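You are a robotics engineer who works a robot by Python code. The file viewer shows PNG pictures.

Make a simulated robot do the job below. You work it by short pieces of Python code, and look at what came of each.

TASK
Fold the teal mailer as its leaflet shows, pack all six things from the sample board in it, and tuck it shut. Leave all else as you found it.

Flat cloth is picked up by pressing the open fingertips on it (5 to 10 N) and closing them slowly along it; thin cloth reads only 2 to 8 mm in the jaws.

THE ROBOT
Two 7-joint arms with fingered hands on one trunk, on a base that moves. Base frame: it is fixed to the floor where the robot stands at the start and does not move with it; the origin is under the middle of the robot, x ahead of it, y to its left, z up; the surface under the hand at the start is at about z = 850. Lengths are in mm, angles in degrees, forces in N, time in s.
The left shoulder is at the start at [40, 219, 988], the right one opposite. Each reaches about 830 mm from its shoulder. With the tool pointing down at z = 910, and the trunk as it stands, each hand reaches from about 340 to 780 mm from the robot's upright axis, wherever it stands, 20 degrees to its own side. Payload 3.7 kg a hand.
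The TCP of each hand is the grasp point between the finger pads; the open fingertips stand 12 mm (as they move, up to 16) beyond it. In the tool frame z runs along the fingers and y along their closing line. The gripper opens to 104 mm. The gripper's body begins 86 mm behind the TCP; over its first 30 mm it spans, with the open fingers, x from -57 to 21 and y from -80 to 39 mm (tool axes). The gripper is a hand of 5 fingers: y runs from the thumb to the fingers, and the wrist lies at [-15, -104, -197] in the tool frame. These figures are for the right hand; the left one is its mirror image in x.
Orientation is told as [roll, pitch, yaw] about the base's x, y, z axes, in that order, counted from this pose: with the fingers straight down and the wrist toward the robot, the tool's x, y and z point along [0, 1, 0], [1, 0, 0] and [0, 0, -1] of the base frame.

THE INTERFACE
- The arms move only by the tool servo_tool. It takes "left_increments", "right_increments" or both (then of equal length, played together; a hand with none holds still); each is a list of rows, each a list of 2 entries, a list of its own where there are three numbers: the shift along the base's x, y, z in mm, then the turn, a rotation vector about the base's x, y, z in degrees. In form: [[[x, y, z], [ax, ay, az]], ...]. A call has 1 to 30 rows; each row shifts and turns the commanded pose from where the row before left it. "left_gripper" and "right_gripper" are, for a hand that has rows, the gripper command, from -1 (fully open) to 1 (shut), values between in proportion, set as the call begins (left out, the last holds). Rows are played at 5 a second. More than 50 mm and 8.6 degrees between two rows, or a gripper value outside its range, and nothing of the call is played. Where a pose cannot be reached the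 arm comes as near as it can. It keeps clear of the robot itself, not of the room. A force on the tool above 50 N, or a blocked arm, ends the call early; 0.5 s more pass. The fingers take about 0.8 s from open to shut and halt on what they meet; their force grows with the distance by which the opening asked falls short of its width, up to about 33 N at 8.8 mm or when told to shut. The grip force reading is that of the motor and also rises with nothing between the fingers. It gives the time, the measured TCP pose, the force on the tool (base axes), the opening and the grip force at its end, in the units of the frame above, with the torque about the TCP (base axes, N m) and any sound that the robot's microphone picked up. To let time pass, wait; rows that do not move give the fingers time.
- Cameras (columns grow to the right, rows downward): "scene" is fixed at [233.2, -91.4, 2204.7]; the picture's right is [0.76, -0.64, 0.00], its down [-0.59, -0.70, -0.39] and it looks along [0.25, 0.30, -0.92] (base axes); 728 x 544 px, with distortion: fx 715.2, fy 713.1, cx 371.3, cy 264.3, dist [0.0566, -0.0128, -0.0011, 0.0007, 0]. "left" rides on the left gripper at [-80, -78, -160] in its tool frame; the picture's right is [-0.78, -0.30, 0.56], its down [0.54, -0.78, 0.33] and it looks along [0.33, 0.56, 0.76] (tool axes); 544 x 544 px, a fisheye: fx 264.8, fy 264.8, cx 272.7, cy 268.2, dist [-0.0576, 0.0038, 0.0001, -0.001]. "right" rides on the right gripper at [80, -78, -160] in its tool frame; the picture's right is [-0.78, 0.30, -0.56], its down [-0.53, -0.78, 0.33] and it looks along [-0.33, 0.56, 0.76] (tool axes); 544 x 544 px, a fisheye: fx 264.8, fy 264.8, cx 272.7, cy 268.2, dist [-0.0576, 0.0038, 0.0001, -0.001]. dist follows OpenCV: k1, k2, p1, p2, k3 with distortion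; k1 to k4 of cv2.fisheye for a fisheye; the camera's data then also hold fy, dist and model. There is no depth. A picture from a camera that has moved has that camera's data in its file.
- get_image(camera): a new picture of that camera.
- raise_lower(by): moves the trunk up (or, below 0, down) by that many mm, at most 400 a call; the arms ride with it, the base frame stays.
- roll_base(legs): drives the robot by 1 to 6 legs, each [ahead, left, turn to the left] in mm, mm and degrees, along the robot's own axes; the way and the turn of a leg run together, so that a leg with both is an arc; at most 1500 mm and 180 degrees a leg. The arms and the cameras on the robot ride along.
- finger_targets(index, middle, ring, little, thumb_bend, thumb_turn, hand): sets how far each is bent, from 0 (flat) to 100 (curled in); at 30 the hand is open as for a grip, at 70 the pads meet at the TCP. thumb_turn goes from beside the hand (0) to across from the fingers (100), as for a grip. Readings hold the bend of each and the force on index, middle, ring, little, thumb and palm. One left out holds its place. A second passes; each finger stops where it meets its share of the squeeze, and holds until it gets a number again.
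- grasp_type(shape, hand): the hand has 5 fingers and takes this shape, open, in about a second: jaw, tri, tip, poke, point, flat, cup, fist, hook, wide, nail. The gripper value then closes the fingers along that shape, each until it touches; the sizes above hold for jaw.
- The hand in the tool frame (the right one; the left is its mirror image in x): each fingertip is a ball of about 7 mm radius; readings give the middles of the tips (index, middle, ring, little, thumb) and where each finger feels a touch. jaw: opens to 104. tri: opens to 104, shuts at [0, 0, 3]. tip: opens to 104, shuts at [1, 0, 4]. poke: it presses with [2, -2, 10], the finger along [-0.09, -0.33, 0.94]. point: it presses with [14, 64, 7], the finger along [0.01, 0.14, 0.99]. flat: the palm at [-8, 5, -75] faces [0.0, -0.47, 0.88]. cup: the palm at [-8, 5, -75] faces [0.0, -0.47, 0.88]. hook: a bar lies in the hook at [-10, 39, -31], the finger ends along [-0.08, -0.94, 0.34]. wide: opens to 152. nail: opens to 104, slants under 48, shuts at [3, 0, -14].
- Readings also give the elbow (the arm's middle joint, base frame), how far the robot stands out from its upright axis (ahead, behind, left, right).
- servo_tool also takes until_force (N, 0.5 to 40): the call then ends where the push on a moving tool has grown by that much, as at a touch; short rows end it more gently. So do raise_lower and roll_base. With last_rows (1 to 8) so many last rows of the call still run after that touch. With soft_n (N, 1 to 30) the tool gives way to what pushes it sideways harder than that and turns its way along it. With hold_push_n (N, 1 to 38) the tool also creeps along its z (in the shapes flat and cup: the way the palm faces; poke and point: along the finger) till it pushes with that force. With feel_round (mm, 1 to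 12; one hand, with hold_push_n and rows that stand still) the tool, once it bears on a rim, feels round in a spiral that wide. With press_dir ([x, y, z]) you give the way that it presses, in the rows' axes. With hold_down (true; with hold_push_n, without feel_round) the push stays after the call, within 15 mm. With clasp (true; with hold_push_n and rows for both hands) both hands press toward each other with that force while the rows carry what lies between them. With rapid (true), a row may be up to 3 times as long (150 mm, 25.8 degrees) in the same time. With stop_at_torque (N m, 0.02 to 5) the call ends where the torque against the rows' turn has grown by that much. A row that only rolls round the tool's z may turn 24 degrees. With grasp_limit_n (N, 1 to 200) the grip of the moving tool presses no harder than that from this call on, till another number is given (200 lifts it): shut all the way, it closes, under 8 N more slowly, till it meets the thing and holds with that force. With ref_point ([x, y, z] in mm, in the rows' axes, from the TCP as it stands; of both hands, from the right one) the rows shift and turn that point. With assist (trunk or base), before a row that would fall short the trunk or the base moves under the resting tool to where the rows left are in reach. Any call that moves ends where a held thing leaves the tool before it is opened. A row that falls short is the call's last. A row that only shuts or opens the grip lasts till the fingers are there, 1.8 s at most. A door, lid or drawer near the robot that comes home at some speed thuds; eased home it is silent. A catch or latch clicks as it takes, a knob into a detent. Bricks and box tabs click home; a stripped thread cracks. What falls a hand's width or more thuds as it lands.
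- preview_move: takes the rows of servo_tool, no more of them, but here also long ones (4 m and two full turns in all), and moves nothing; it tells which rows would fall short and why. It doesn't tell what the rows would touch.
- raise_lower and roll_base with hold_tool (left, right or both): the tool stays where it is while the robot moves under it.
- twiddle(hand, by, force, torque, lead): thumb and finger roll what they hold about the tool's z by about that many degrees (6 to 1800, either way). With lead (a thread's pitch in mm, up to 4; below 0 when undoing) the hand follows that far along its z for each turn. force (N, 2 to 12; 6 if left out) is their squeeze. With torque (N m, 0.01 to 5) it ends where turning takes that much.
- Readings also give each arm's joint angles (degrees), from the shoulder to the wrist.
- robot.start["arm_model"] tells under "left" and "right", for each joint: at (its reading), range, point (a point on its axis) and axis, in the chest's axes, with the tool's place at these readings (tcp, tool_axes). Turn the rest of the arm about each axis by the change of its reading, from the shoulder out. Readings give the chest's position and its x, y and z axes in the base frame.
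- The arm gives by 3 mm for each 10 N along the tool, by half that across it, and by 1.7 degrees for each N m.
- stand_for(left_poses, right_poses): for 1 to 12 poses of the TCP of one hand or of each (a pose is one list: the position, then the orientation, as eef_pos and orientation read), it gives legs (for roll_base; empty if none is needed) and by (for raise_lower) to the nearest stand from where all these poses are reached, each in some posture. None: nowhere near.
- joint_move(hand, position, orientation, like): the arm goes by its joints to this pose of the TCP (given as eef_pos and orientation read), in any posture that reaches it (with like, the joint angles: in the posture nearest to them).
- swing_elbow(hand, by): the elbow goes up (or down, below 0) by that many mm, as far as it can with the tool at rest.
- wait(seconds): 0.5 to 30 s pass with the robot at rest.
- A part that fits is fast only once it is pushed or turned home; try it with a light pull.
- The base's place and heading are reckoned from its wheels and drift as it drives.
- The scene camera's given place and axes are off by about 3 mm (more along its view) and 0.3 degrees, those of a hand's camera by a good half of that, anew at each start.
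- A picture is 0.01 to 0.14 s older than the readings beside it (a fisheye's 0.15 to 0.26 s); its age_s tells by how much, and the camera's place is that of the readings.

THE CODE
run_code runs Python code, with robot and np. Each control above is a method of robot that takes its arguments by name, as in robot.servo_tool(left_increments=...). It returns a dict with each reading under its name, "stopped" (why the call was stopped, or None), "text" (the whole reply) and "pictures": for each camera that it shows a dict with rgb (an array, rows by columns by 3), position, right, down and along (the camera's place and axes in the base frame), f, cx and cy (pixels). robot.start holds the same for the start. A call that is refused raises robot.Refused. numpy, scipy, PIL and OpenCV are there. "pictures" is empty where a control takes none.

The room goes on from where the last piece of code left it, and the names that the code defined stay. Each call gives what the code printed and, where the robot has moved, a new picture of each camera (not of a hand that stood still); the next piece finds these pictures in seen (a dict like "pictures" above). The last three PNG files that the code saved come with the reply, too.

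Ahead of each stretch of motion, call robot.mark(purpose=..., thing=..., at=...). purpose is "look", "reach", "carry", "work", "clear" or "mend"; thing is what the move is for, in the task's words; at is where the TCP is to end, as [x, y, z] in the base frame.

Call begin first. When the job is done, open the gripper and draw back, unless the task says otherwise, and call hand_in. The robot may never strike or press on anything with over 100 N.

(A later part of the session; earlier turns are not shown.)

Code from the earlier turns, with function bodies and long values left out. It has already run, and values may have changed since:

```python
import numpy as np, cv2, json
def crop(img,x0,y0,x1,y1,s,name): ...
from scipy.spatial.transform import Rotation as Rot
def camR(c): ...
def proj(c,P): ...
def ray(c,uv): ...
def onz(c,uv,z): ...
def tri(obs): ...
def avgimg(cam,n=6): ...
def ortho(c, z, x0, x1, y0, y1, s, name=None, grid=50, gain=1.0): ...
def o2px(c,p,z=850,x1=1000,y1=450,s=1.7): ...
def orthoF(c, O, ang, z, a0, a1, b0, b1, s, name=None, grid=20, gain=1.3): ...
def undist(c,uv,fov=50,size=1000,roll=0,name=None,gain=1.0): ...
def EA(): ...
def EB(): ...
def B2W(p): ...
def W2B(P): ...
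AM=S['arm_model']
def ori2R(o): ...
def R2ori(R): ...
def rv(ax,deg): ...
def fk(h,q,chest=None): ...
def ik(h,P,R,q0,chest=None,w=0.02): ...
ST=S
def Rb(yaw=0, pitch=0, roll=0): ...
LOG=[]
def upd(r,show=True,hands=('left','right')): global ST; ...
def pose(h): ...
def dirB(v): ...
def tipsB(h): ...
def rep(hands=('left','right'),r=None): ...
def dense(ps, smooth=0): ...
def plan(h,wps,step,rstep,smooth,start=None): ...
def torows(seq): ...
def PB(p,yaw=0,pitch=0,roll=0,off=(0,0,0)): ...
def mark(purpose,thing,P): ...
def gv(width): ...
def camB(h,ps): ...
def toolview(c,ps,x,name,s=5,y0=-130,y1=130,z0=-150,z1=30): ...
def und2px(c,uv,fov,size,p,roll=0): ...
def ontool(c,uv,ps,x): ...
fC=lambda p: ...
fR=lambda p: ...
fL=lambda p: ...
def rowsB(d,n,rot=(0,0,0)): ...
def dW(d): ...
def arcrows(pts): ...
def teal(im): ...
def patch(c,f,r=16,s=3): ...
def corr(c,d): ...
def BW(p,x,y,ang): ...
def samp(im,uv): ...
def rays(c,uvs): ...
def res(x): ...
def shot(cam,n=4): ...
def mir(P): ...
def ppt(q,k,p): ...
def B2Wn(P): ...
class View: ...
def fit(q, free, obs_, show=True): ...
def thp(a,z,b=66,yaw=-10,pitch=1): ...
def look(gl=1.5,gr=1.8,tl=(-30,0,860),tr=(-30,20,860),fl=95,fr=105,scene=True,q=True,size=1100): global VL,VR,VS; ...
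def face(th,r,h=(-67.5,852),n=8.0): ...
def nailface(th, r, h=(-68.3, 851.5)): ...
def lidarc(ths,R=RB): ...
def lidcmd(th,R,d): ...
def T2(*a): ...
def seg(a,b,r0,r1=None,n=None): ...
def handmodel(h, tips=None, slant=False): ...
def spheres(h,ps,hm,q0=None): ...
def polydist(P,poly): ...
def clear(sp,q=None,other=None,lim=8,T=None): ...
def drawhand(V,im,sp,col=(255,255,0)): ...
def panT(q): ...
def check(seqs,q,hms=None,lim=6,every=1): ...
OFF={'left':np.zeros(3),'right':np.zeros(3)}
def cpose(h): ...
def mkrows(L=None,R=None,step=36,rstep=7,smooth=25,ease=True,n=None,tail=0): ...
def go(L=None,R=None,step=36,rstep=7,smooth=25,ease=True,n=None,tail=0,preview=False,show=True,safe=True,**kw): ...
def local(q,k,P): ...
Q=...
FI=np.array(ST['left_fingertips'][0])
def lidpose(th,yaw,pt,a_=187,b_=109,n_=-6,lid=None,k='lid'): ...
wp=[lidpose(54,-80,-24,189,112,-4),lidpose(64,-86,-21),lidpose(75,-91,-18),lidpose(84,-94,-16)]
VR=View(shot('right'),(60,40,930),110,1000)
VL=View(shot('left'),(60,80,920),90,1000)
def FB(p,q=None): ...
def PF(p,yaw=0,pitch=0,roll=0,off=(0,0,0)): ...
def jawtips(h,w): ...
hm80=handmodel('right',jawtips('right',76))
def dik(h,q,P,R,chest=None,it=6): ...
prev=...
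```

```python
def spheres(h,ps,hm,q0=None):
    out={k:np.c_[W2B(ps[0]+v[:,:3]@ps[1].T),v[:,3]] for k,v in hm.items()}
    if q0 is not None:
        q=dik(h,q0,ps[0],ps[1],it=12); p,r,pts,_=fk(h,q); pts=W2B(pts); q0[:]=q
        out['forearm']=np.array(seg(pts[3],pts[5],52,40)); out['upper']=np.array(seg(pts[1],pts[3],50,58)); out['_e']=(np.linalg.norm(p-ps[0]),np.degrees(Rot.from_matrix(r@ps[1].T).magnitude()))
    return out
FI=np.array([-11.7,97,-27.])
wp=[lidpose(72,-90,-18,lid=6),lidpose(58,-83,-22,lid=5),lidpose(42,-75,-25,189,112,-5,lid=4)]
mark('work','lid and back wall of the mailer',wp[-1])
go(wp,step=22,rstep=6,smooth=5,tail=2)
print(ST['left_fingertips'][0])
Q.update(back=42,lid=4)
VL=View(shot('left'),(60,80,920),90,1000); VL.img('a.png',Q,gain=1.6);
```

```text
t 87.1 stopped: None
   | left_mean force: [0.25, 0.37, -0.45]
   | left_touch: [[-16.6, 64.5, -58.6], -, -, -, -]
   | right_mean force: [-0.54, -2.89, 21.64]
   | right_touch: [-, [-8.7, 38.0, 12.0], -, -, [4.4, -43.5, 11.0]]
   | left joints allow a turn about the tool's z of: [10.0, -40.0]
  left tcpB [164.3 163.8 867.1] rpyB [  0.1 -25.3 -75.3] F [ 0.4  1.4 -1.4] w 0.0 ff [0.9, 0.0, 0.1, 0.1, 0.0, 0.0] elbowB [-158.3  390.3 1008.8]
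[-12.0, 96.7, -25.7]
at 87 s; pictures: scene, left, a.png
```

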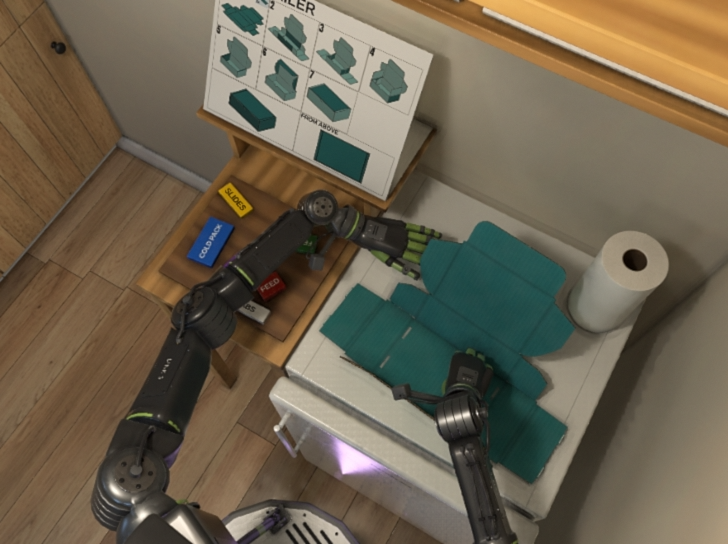

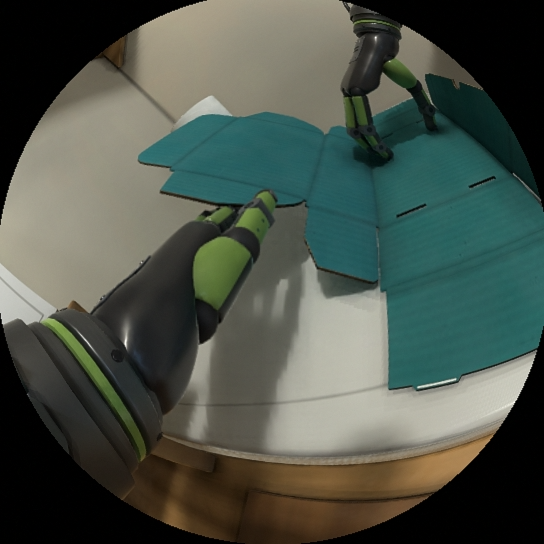

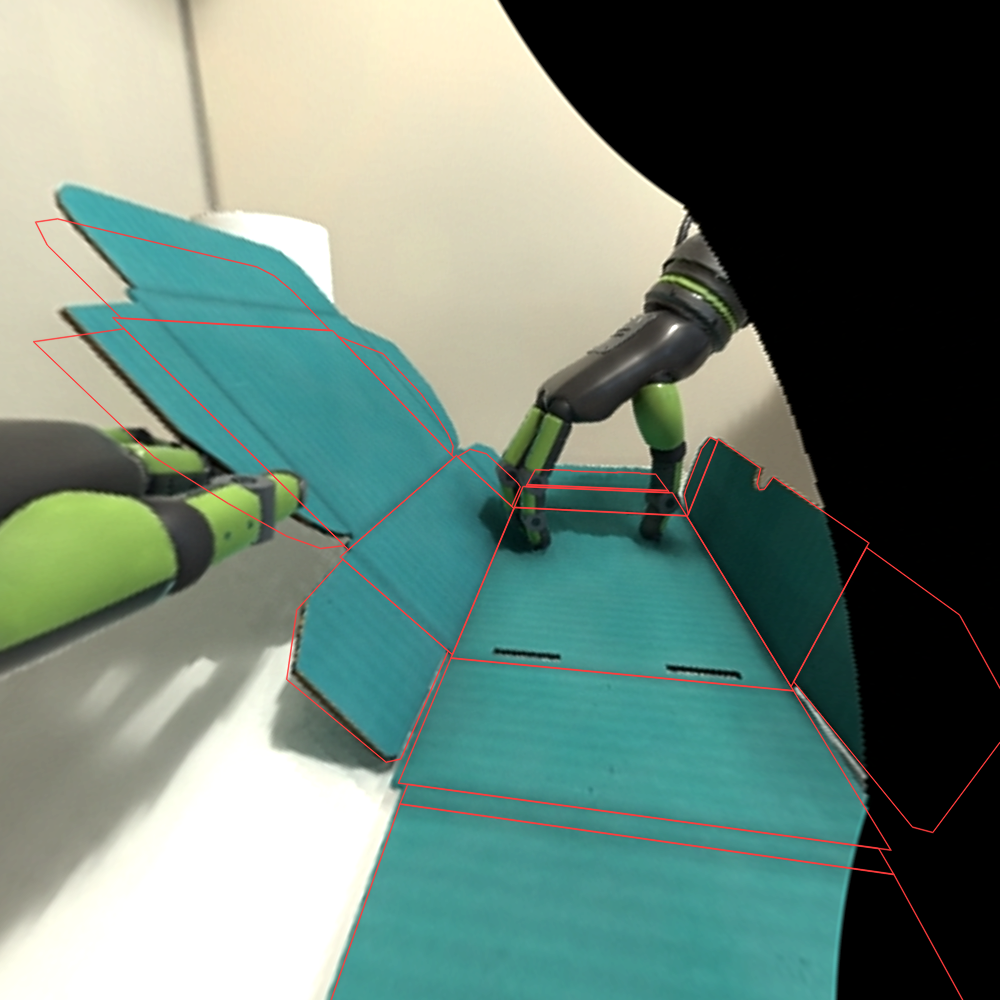

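```python
go([lidpose(27,-70,-27,190,112,-6,lid=4)],step=16)
Q.update(back=30,lid=4)
pS=PF((-2,-208,864),10)
mark('reach','teal mailer',pS)
upd(robot.swing_elbow(hand='right',by=-105),hands=['right'])
print(ST['right_joint angles'],[l for l in LOG[-1]['text'].split('\n') if 'press' in l])
OFF['right']=np.array([0,0,-0.46*dirB(ST['right_force'])[2]])
P,R=pose('right')
wpR=[(P+np.array([0,0,22.]),R),PF((-2,-208,888),10),PF((-2,-208,869),10)]
rows,seqs=mkrows(None,wpR,smooth=10); check(seqs,Q,{'right':hm80},lim=9)
```

```text
t 88.4 stopped: None
   | left_touch: [[-16.0, 66.8, -56.6], -, -, -, -]
   | right_touch: [-, [-8.6, 38.0, 12.1], -, -, [3.9, -42.1, 12.8]]
   | left joints allow a turn about the tool's z of: [10.0, -30.0]
  left tcpB [173.8 157.8 838.1] rpyB [  0.  -26.8 -70. ] F [-0.9 -0.  -0.9] w 0.0 ff [0.6, 0.1, 0.1, 0.0, 0.1, 0.1] elbowB [-162.3  385.5  995.4]
t 90.0 stopped: None
   | left_touch: [[-17.0, 67.4, -62.7], -, -, -, -]
   | right_touch: [-, [-8.2, 38.1, 12.1], -, -, [4.0, -42.7, 10.7]]
  right tcpB [  2.1 -34.5 865.1] rpyB [ 0.1 -0.4 11.8] F [-1.3 -2.3 21.8] w 60.8 ff [0.0, 10.0, 0.1, 0.0, 11.5, 0.0] elbowB [-341.  -176.5  925.9]
[49.7, -3.6, -37.7, 80.2, 22.1, -84.0, 12.0] []
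1 right indextip/floor:7 middletip/floor:7 thumbtip/floor:7
8 right indextip/fridge:8 indextip/inR:5 middletip/fridge:8 middletip/inR:5 thumbtip/fridge:9 thumbtip/inR:6
at 90 s; pictures: scene, left
```

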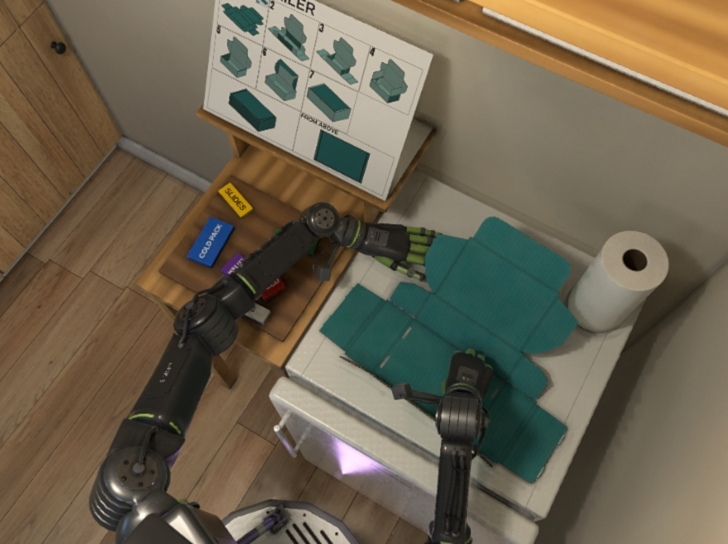

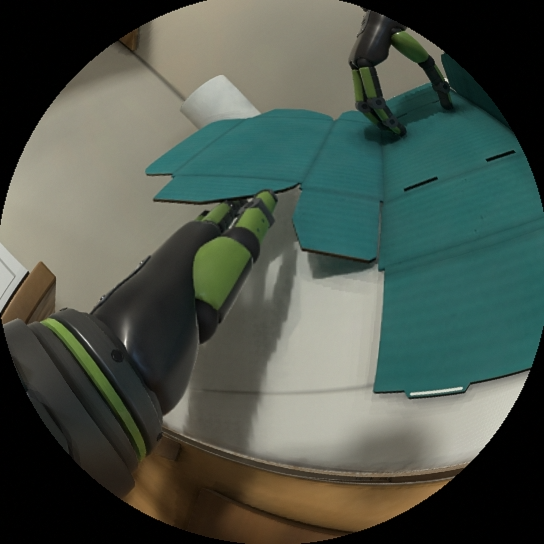

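```python
wpR=[(P+np.array([0,0,30.]),R),PF((-2,-208,895),10),PF((-2,-208,872),10)]
go(None,wpR,smooth=12,right_gripper=gv(76),tail=1)
print([local(Q,'floor',t) for t in tipsB('right')])
VL=View(shot('left'),(60,40,880),90,1000); VL.img('a.png',Q,gain=1.6)
VR=View(shot('right'),(20,-120,860),100,1000); VR.img('b.png',Q,gain=1.8);
```

```text
t 92.2 stopped: None
   | right joints allow a turn about the tool's z of: [80.0, -80.0]
  right tcpB [ -25.  -211.1  867.9] rpyB [0.3 0.4 3.8] F [ 0.6 -0.  -0.6] w 74.9 ff [0.1, 0.0, 0.1, 0.1, 0.0, 0.0] elbowB [-388.8 -298.4  943.5]
[array([  40. , -191.5,   11.5]), array([  43.9, -209. ,   12. ]), array([  47.8, -225.5,   15.3]), array([  50.5, -240.3,   29.9]), array([ -48.7, -213.6,   14.6])]
at 92 s; pictures: scene, right, left, a.png, b.png
```

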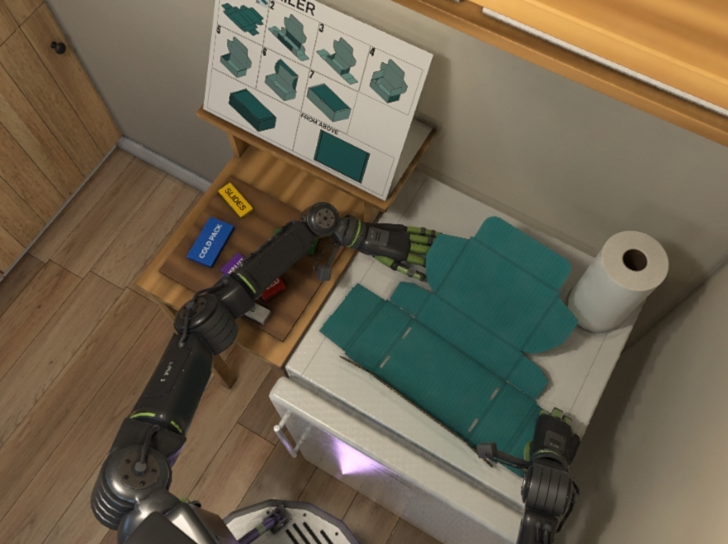

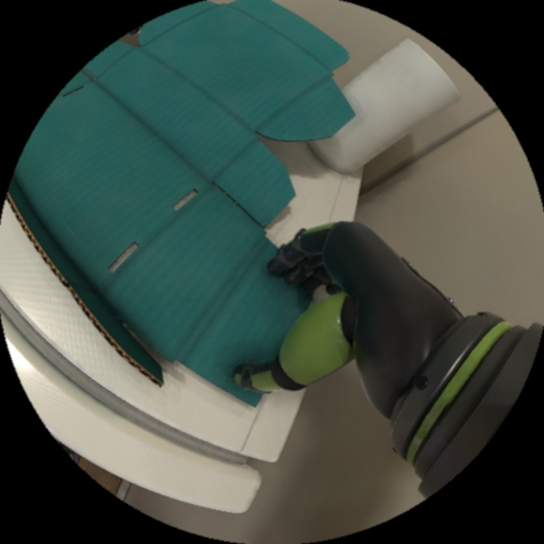

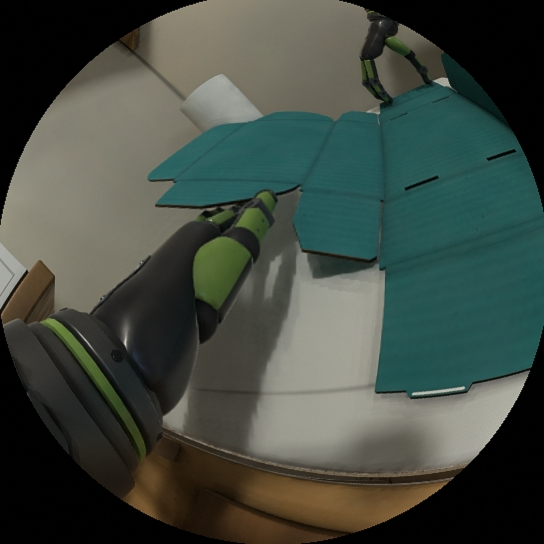

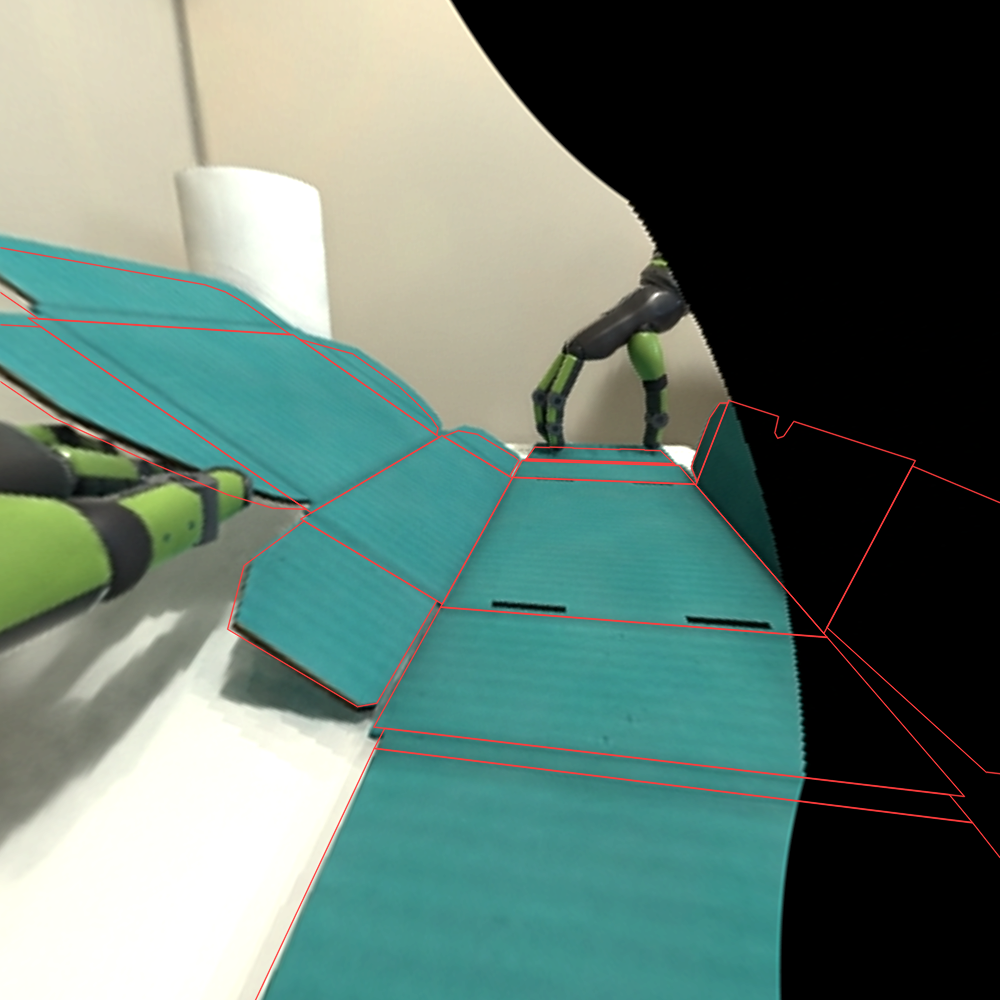

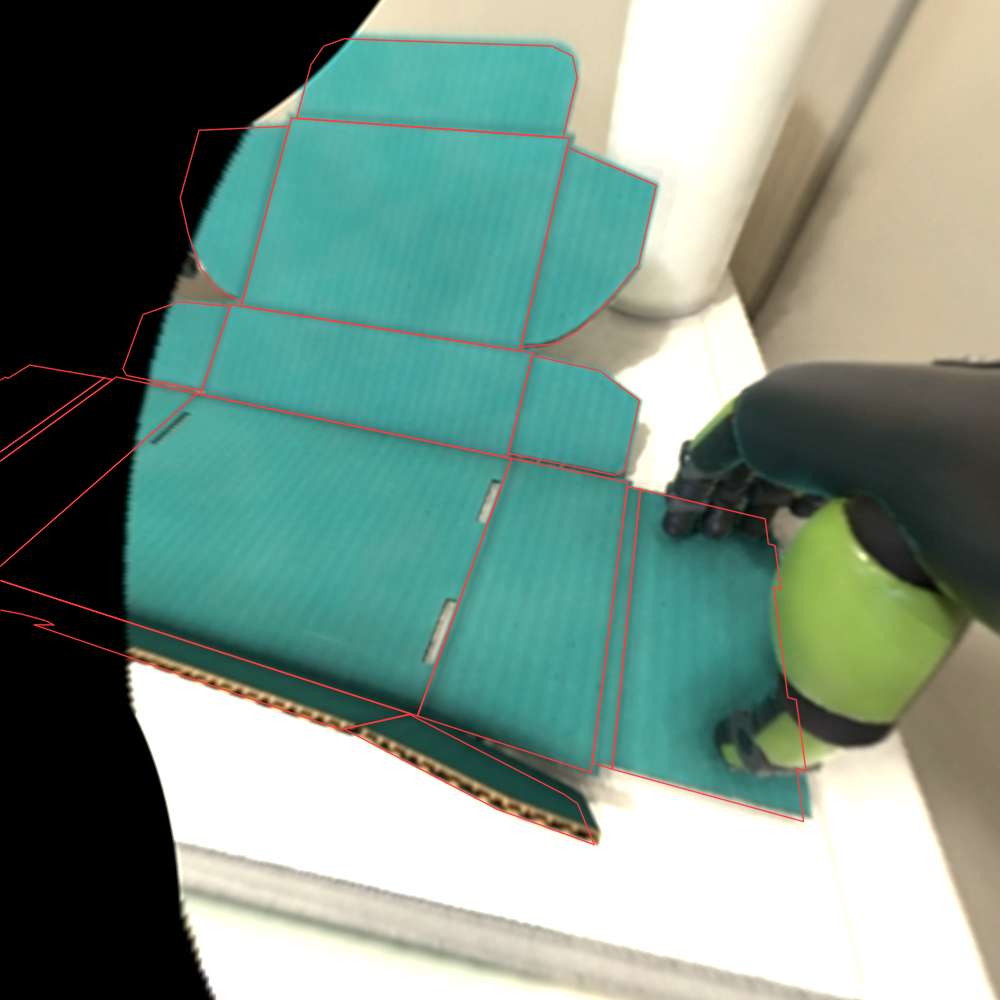

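```python
upd(robot.servo_tool(right_increments=rowsB((0,0,-6),2)+rowsB((0,0,0),3),hold_push_n=26,hold_down=True),hands=['right'])
hmR=handmodel('right'); spR=spheres('right',pose('right'),hmR)
FI=np.array([-11.7,96.5,-25.]); t=np.array(ST['left_fingertips']); t[0]=FI; hmL=handmodel('left',t)
q0=np.array(ST['left_joint angles']); SWP=[]
for th,yaw,pt,a_,b_,n_ in [(42,-75,-25,188,112,-5),(58,-83,-22,185,110,-6),(75,-91,-17,182,108,-7),(92,-95,-12,178,107,-7.5),(108,-96,-6,174,106,-8),(124,-96,0,168,104,-8.5),(136,-96,5,163,102,-8.5),(147,-96,8,160,101,-8.5)]:
    qq={**Q,'back':th,'lid':8,'wingL':12}; p=ppt(qq,'lid',(a_,b_,n_)); ps=PB(p,yaw,pt,off=FI); SWP.append(ps); sp=spheres('left',ps,hmL,q0)
    print(th,p,clear(sp,qq,spR,lim=10),'| R:',' '.join(x for x in clear(spR,qq,lim=12).split() if 'fridge' not in x and 'inR' not in x and 'ridge' not in x))
print('lid vs front top',ppt({**Q,'back':147,'lid':8},'lid',(250,0)),ppt(Q,'front',(-133,50)))
```

```text
t 93.9 stopped: None
   | left_mean force: [-0.17, 0.14, 0.04]
   | right_mean force: [0.64, -0.98, 24.46]
   | right_touch: [-, [-9.2, 43.6, 10.8], -, -, [3.6, -53.2, 10.1]]
   | right joints allow a turn about the tool's z of: [120.0, -80.0]
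  right tcpB [ -22.6 -211.5  863.7] rpyB [ 0.  -0.6  3.5] F [-2.  -1.5 26.6] w 75.0 ff [0.0, 14.9, 0.0, 0.0, 11.4, 0.1] elbowB [-390.7 -297.5  937.8]
42 [167.6  87.  933.2] index/wingL:-10 indextip/lid:8 indextip/wingL:-3 middle/wingL:7 wrist/shelf:22 | R: 
58 [141.4  88.  950.8] index/wingL:-11 indextip/lid:7 indextip/wingL:-1 palm/shelf:10 wrist/shelf:22 wrist/leaflet:24 | R: 
75 [110.3  89.4 961.1] index/lid:10 index/wingL:-1 indextip/lid:5 indextip/wingL:0 thumb/wingL:8 thumbtip/wingL:7 wrist/leaflet:20 | R: 
92 [ 78.2  92.  961.1] index/lid:10 index/wingL:3 indextip/lid:5 indextip/wingL:1 thumb/wingL:0 thumbtip/wingL:-2 | R: 
108 [ 50.4  94.1 952.8] index/lid:10 index/wingL:5 indextip/lid:4 indextip/wingL:1 thumb/wingL:-3 thumbtip/wingL:-8 | R: index/ebR:9
124 [ 27.9  94.6 936.3] index/lid:9 index/wingL:7 indextip/lid:3 indextip/wingL:1 thumb/wingL:7 thumbtip/wingL:3 | R: index/ebR:10
136 [ 15.4  94.  920.5] index/lid:9 index/wingL:8 indextip/lid:2 indextip/wingL:1 middletip/lid:9 middletip/wingL:9 | R: index/ebR:11
147 [  6.1  94.  905.5] index/lid:9 index/wingL:9 indextip/lid:1 indextip/wingL:1 middle/back:9 middle/lid:9 middle/wingL:9 middletip/back:4 middletip/lid:4 middletip/ebL:9 middletip/wingL:4 | R: 
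lid vs front top [-89.8   3.1 935.9] [-78.2  52.1 913.6]
at 94 s; pictures: scene, right
```

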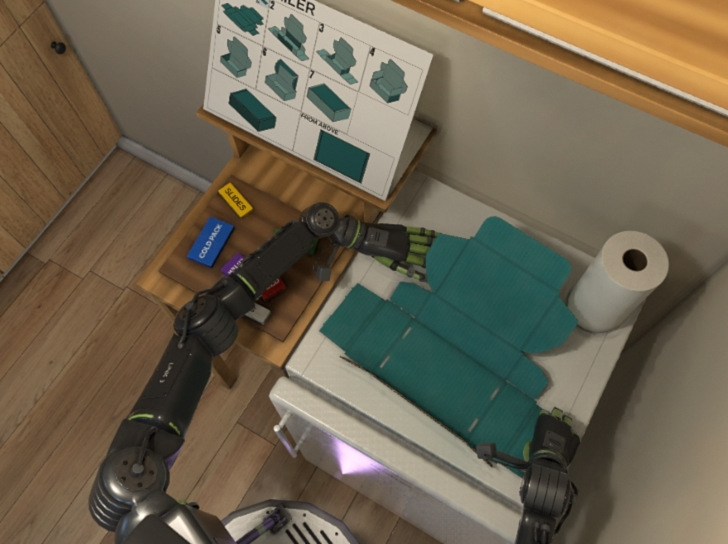

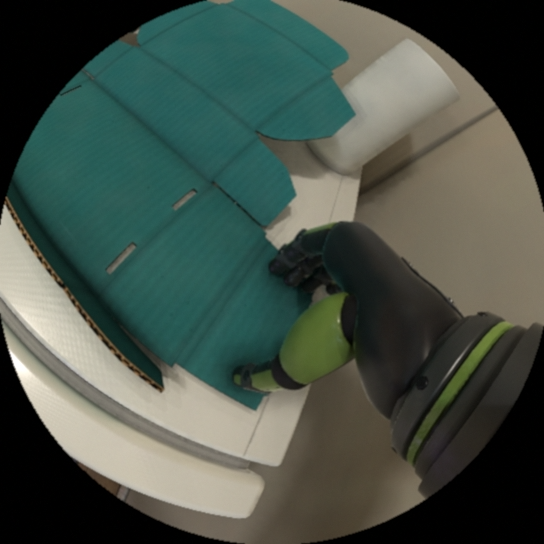

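```python
q0=np.array(ST['left_joint angles']); SWP=[]
for th,yaw,pt,a_,b_,n_ in [(42,-75,-25,188,113,-5),(58,-83,-22,185,113,-5),(75,-91,-17,181,114,-5.5),(92,-96,-12,175,115,-5.5),(108,-97,-5,169,115,-6),(122,-97,2,164,111,-7),(135,-97,6,160,104,-8)]:
    qq={**Q,'back':th,'lid':8,'wingL':12}; p=ppt(qq,'lid',(a_,b_,n_)); ps=PB(p,yaw,pt,off=FI); SWP.append(ps); sp=spheres('left',ps,hmL,q0)
    print(th,' '.join(x for x in clear(sp,qq,spR,lim=6).split() if 'index' not in x))
mark('work','lid and back wall of the mailer',SWP[-1])
go(SWP,step=17,rstep=5,smooth=5,tail=2); rep(['right'])
print(ST['left_fingertips'][0])
Q.update(back=133,lid=8)
VL=View(shot('left'),(10,60,890),100,1000); VL.img('a.png',Q,gain=1.6)
VR=View(shot('right'),(0,-100,880),100,1000); VR.img('b.png',Q,gain=1.8);
```

```text
42 
58 
75 
92 thumbtip/wingL:3
108 thumb/wingL:6 thumbtip/wingL:-3
122 thumbtip/wingL:3
135 
t 97.2 stopped: None
   | left_mean force: [0.6, 5.42, 1.87]
   | left_touch: [[-16.4, 96.3, -25.4], -, -, -, [-33.7, 48.4, -59.0]]
   | right_mean force: [-4.02, -3.19, 26.18]
   | right_touch: [-, [-9.3, 46.1, 12.2], -, -, [2.7, -51.0, 11.2]]
   | left joints allow a turn about the tool's z of: [110.0, -220.0]
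  left tcpB [ 41.9 191.4 905.7] rpyB [  0.1   5.2 -96.7] F [1.6 2.6 1.4] w 0.0 ff [3.3, 0.0, 0.1, 0.0, 3.7, 0.0] elbowB [-165.   440.  1055.8]
t 97.2 stopped: None
   | left_mean force: [0.6, 5.42, 1.87]
   | left_touch: [[-16.4, 96.3, -25.4], -, -, -, [-33.7, 48.4, -59.0]]
   | right_mean force: [-4.02, -3.19, 26.18]
   | right_touch: [-, [-9.3, 46.1, 12.2], -, -, [2.7, -51.0, 11.2]]
   | left joints allow a turn about the tool's z of: [110.0, -220.0]
  right tcpB [ -23.9 -212.4  864.2] rpyB [-0.2 -0.5  3.7] F [-4.3 -1.6 26.6] w 75.6 ff [0.0, 12.7, 0.0, 0.1, 13.5, 0.0] elbowB [-388.  -297.4  938.3]
[-13.4, 99.4, -27.6]
at 98 s; pictures: scene, left, a.png, b.png
```

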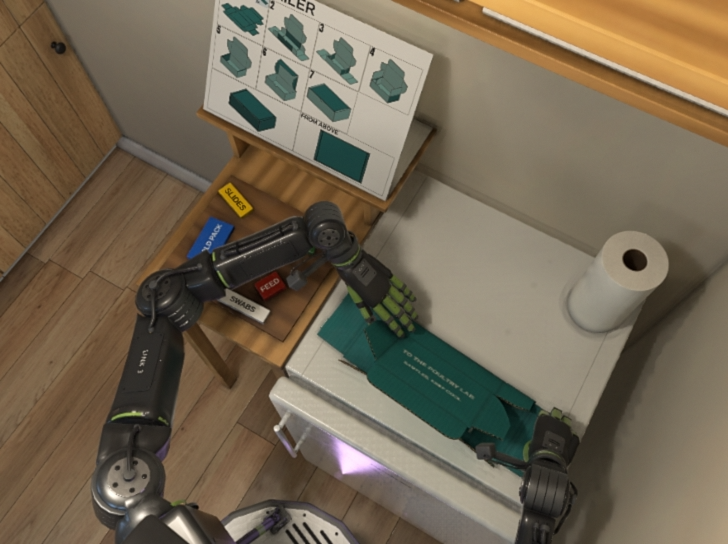

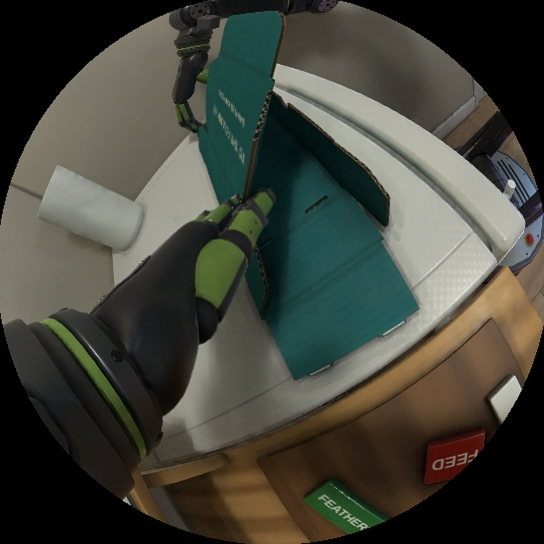

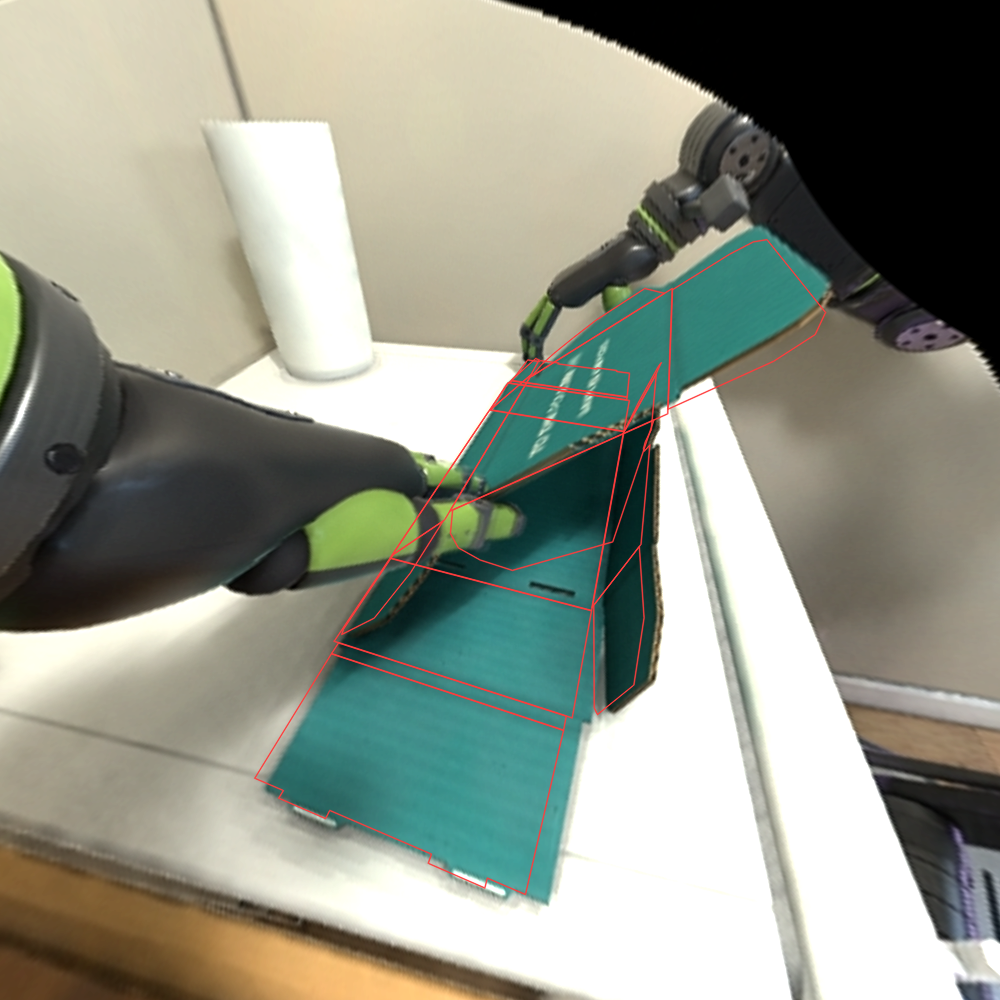

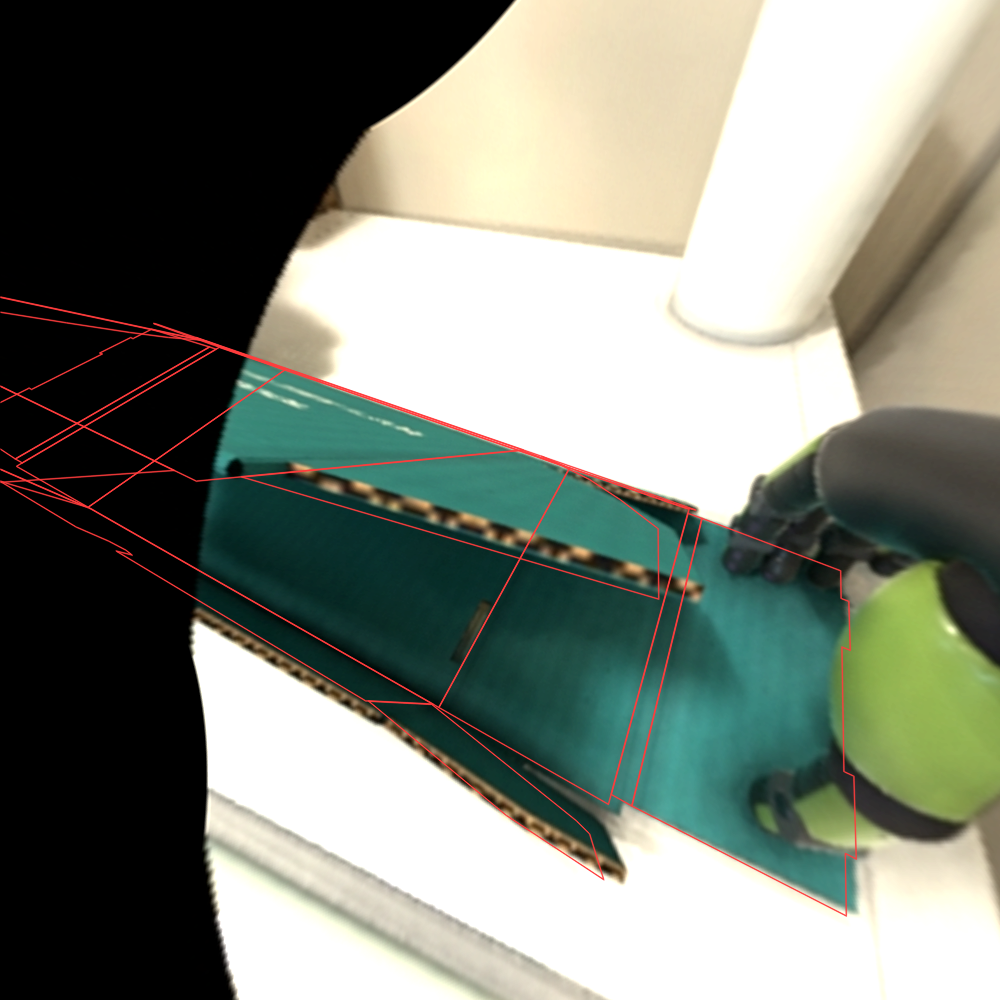

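```python
Q=fit(Q,['da','db','dyaw','back','lid'],[(VL,(263,787),'inL',(63.5,241.5)),(VL,(549,903),'inL',(-63.5,241.5)),(VL,(590,721),'sideL',(-69,172)),(VL,(530,585),'floor',(-22,101,1)),(VL,(574,593),'floor',(-51,101,1)),(VL,(677,397),'lid',(268.5,96)),
 (VR,(856,910),'inR',(-63.5,-241.5)),(VR,(620,813),'sideR',(-69,-172)),(VR,(485,604),'floor',(-22,-101,1)),(VR,(700,591),'wingR',(243.5,-152.5)),(VR,(695,510),'wingR',(195,-152.5))])
print('index',local(Q,'lid',tipsB('left')[0]),'thumb',local(Q,'lid',tipsB('left')[4]))
P,R=pose('left'); tp=tipsB('left')[0]; FI=np.array(ST['left_fingertips'][0])
wp=[PB(tp+[1,17,1],-97,7,off=FI),PB(tp+[1,17,0],-97,14,off=FI)]
mark('mend','lid and back wall of the mailer',wp[-1])
go(wp,step=9,rstep=4,smooth=3,tail=2)
print('index',local(Q,'lid',tipsB('left')[0]),'thumb',local(Q,'lid',tipsB('left')[4]))
VL=View(shot('left'),(10,60,890),100,1000); VL.img('a.png',Q,gain=1.6);
```

```text
{'da': np.float64(-4.3), 'db': np.float64(-9.8), 'dyaw': np.float64(-5.3), 'back': np.float64(124.7), 'lid': np.float64(18.7)} res [ 0.7 -4.7 -2.9 -3.9 -3.3 -2.  -1.7 -1.6 -0.2 -0.9  2.9  3.8  0.3  3.7 -0.   0.9  2.2  1.   1.1 -2.6 -7.1 -2. ]
index [161.9 103.4  -3.3] thumb [197.9 144.1  -6.3]
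t 99.6 stopped: None
   | left_mean force: [4.13, -3.99, 1.01]
   | left_touch: [[-13.8, 97.6, -24.7], -, -, -, [-35.7, 52.7, -53.9]]
   | right_mean force: [-3.37, -1.49, 26.86]
   | right_touch: [-, [-8.9, 46.4, 11.7], -, -, [2.7, -52.0, 10.0]]
   | left joints allow a turn about the tool's z of: [90.0, -220.0]
  left tcpB [ 42.  206.5 922. ] rpyB [  0.3  14.  -96.4] F [ 2.7 -6.   1.5] w 0.0 ff [8.9, 0.0, 0.1, 0.1, 4.5, 0.1] elbowB [-160.   433.  1069.2]
index [161.3 118.9  -5.4] thumb [202.8 154.8  -9.9]
at 100 s; pictures: scene, left, a.png
```

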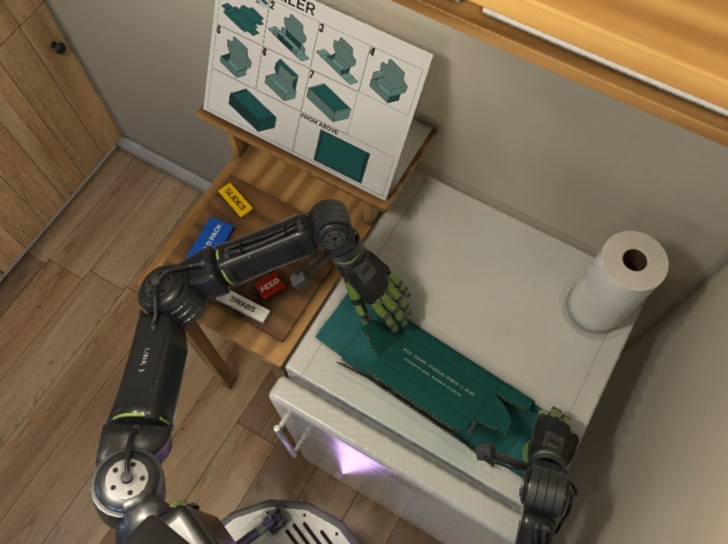

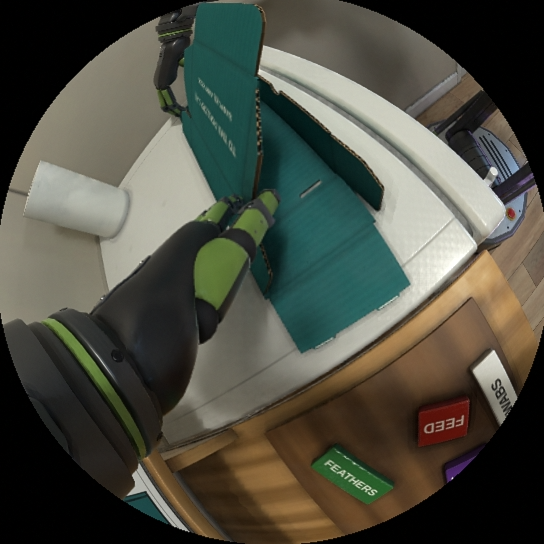

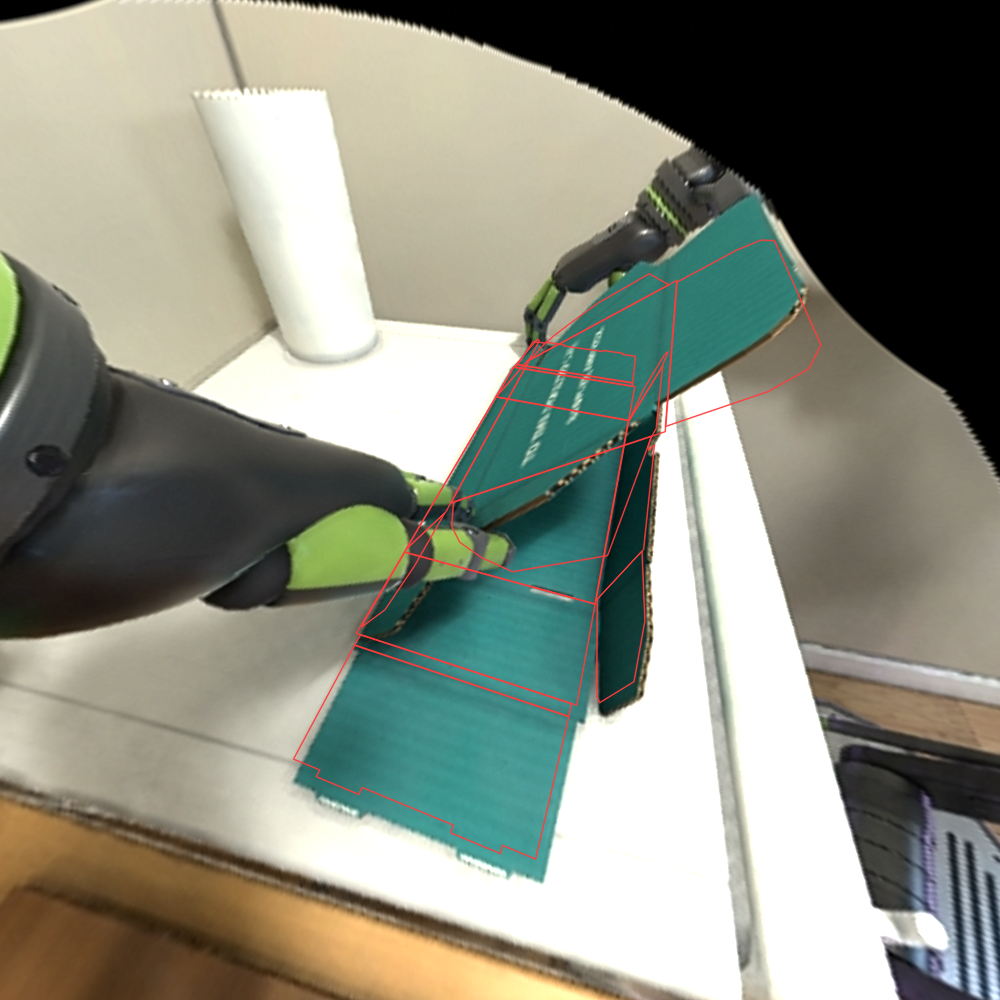

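```python
import time
print({k:v for k,v in ST.items() if k not in('text','pictures')})
look(tl=(100,90,920),tr=(60,0,900),fl=80,fr=90,q=False)
```

```text
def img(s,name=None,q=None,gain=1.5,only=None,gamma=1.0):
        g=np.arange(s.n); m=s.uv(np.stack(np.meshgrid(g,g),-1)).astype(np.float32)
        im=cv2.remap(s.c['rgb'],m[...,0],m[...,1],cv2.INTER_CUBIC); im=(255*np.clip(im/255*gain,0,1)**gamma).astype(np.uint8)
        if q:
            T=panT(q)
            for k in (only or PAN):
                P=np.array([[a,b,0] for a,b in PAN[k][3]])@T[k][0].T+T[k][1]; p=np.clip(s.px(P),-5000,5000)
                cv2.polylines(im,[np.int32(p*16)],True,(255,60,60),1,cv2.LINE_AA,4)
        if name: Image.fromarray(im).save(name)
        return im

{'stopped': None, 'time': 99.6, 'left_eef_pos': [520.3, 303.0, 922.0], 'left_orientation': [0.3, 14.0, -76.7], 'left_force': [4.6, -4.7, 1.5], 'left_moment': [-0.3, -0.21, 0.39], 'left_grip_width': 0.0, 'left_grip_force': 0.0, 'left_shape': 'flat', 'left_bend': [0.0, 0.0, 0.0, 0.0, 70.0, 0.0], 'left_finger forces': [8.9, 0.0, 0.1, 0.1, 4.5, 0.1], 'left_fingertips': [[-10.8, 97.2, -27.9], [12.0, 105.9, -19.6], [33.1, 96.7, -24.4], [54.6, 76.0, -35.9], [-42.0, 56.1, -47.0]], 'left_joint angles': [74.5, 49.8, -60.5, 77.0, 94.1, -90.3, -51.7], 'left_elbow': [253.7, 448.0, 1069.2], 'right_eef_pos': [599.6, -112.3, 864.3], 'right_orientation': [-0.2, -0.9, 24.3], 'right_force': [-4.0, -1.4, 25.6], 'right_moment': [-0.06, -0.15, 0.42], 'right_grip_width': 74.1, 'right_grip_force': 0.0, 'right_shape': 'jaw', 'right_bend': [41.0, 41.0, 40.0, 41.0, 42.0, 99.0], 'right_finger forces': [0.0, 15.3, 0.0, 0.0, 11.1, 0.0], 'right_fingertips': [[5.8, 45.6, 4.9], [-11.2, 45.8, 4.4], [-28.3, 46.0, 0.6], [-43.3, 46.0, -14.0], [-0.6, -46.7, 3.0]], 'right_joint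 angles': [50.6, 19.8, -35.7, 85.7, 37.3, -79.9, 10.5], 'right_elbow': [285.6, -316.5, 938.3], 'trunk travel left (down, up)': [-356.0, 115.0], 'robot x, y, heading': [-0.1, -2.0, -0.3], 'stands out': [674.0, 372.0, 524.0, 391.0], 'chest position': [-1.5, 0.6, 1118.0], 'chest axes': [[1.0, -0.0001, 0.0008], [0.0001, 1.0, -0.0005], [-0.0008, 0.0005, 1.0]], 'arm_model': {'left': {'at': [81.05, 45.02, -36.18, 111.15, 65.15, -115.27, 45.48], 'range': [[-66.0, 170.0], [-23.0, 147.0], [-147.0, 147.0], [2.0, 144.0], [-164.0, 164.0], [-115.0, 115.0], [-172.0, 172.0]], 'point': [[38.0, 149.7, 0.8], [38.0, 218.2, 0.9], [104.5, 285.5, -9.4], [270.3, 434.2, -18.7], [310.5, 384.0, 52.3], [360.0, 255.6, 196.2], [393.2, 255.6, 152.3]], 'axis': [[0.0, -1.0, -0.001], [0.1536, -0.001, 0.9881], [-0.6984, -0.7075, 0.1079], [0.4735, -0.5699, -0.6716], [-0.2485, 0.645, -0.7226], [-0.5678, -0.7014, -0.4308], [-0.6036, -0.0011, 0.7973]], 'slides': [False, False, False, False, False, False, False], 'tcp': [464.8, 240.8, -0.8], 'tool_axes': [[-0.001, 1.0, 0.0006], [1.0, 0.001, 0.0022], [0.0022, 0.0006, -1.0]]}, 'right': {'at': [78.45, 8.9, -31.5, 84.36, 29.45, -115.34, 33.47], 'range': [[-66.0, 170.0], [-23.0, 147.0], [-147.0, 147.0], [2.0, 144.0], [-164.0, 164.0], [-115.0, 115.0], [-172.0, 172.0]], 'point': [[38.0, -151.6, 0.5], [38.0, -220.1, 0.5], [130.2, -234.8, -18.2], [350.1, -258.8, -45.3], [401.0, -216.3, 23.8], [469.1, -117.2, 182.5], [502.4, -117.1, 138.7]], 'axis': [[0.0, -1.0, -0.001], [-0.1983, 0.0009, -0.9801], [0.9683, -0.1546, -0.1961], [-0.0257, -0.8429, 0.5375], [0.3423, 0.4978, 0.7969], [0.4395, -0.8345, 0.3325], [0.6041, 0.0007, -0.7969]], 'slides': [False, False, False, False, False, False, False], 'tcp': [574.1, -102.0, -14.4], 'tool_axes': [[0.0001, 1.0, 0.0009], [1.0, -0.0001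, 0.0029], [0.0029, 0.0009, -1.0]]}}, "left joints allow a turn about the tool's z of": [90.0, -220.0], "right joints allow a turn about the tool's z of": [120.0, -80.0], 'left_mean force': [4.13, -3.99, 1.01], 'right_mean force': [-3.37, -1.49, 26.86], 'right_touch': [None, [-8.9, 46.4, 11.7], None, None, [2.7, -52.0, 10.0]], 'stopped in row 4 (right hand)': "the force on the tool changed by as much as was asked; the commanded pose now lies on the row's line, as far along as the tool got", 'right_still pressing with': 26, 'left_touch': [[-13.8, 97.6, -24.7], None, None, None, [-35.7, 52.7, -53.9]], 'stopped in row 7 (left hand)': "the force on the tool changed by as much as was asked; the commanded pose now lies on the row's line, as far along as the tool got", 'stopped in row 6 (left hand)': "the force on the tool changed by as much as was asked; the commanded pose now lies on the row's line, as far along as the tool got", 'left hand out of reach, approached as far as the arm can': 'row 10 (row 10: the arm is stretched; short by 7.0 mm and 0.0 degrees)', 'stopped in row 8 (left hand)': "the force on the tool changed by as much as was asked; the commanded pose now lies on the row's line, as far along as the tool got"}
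at 100 s; pictures: a.png, b.png, c.png
```

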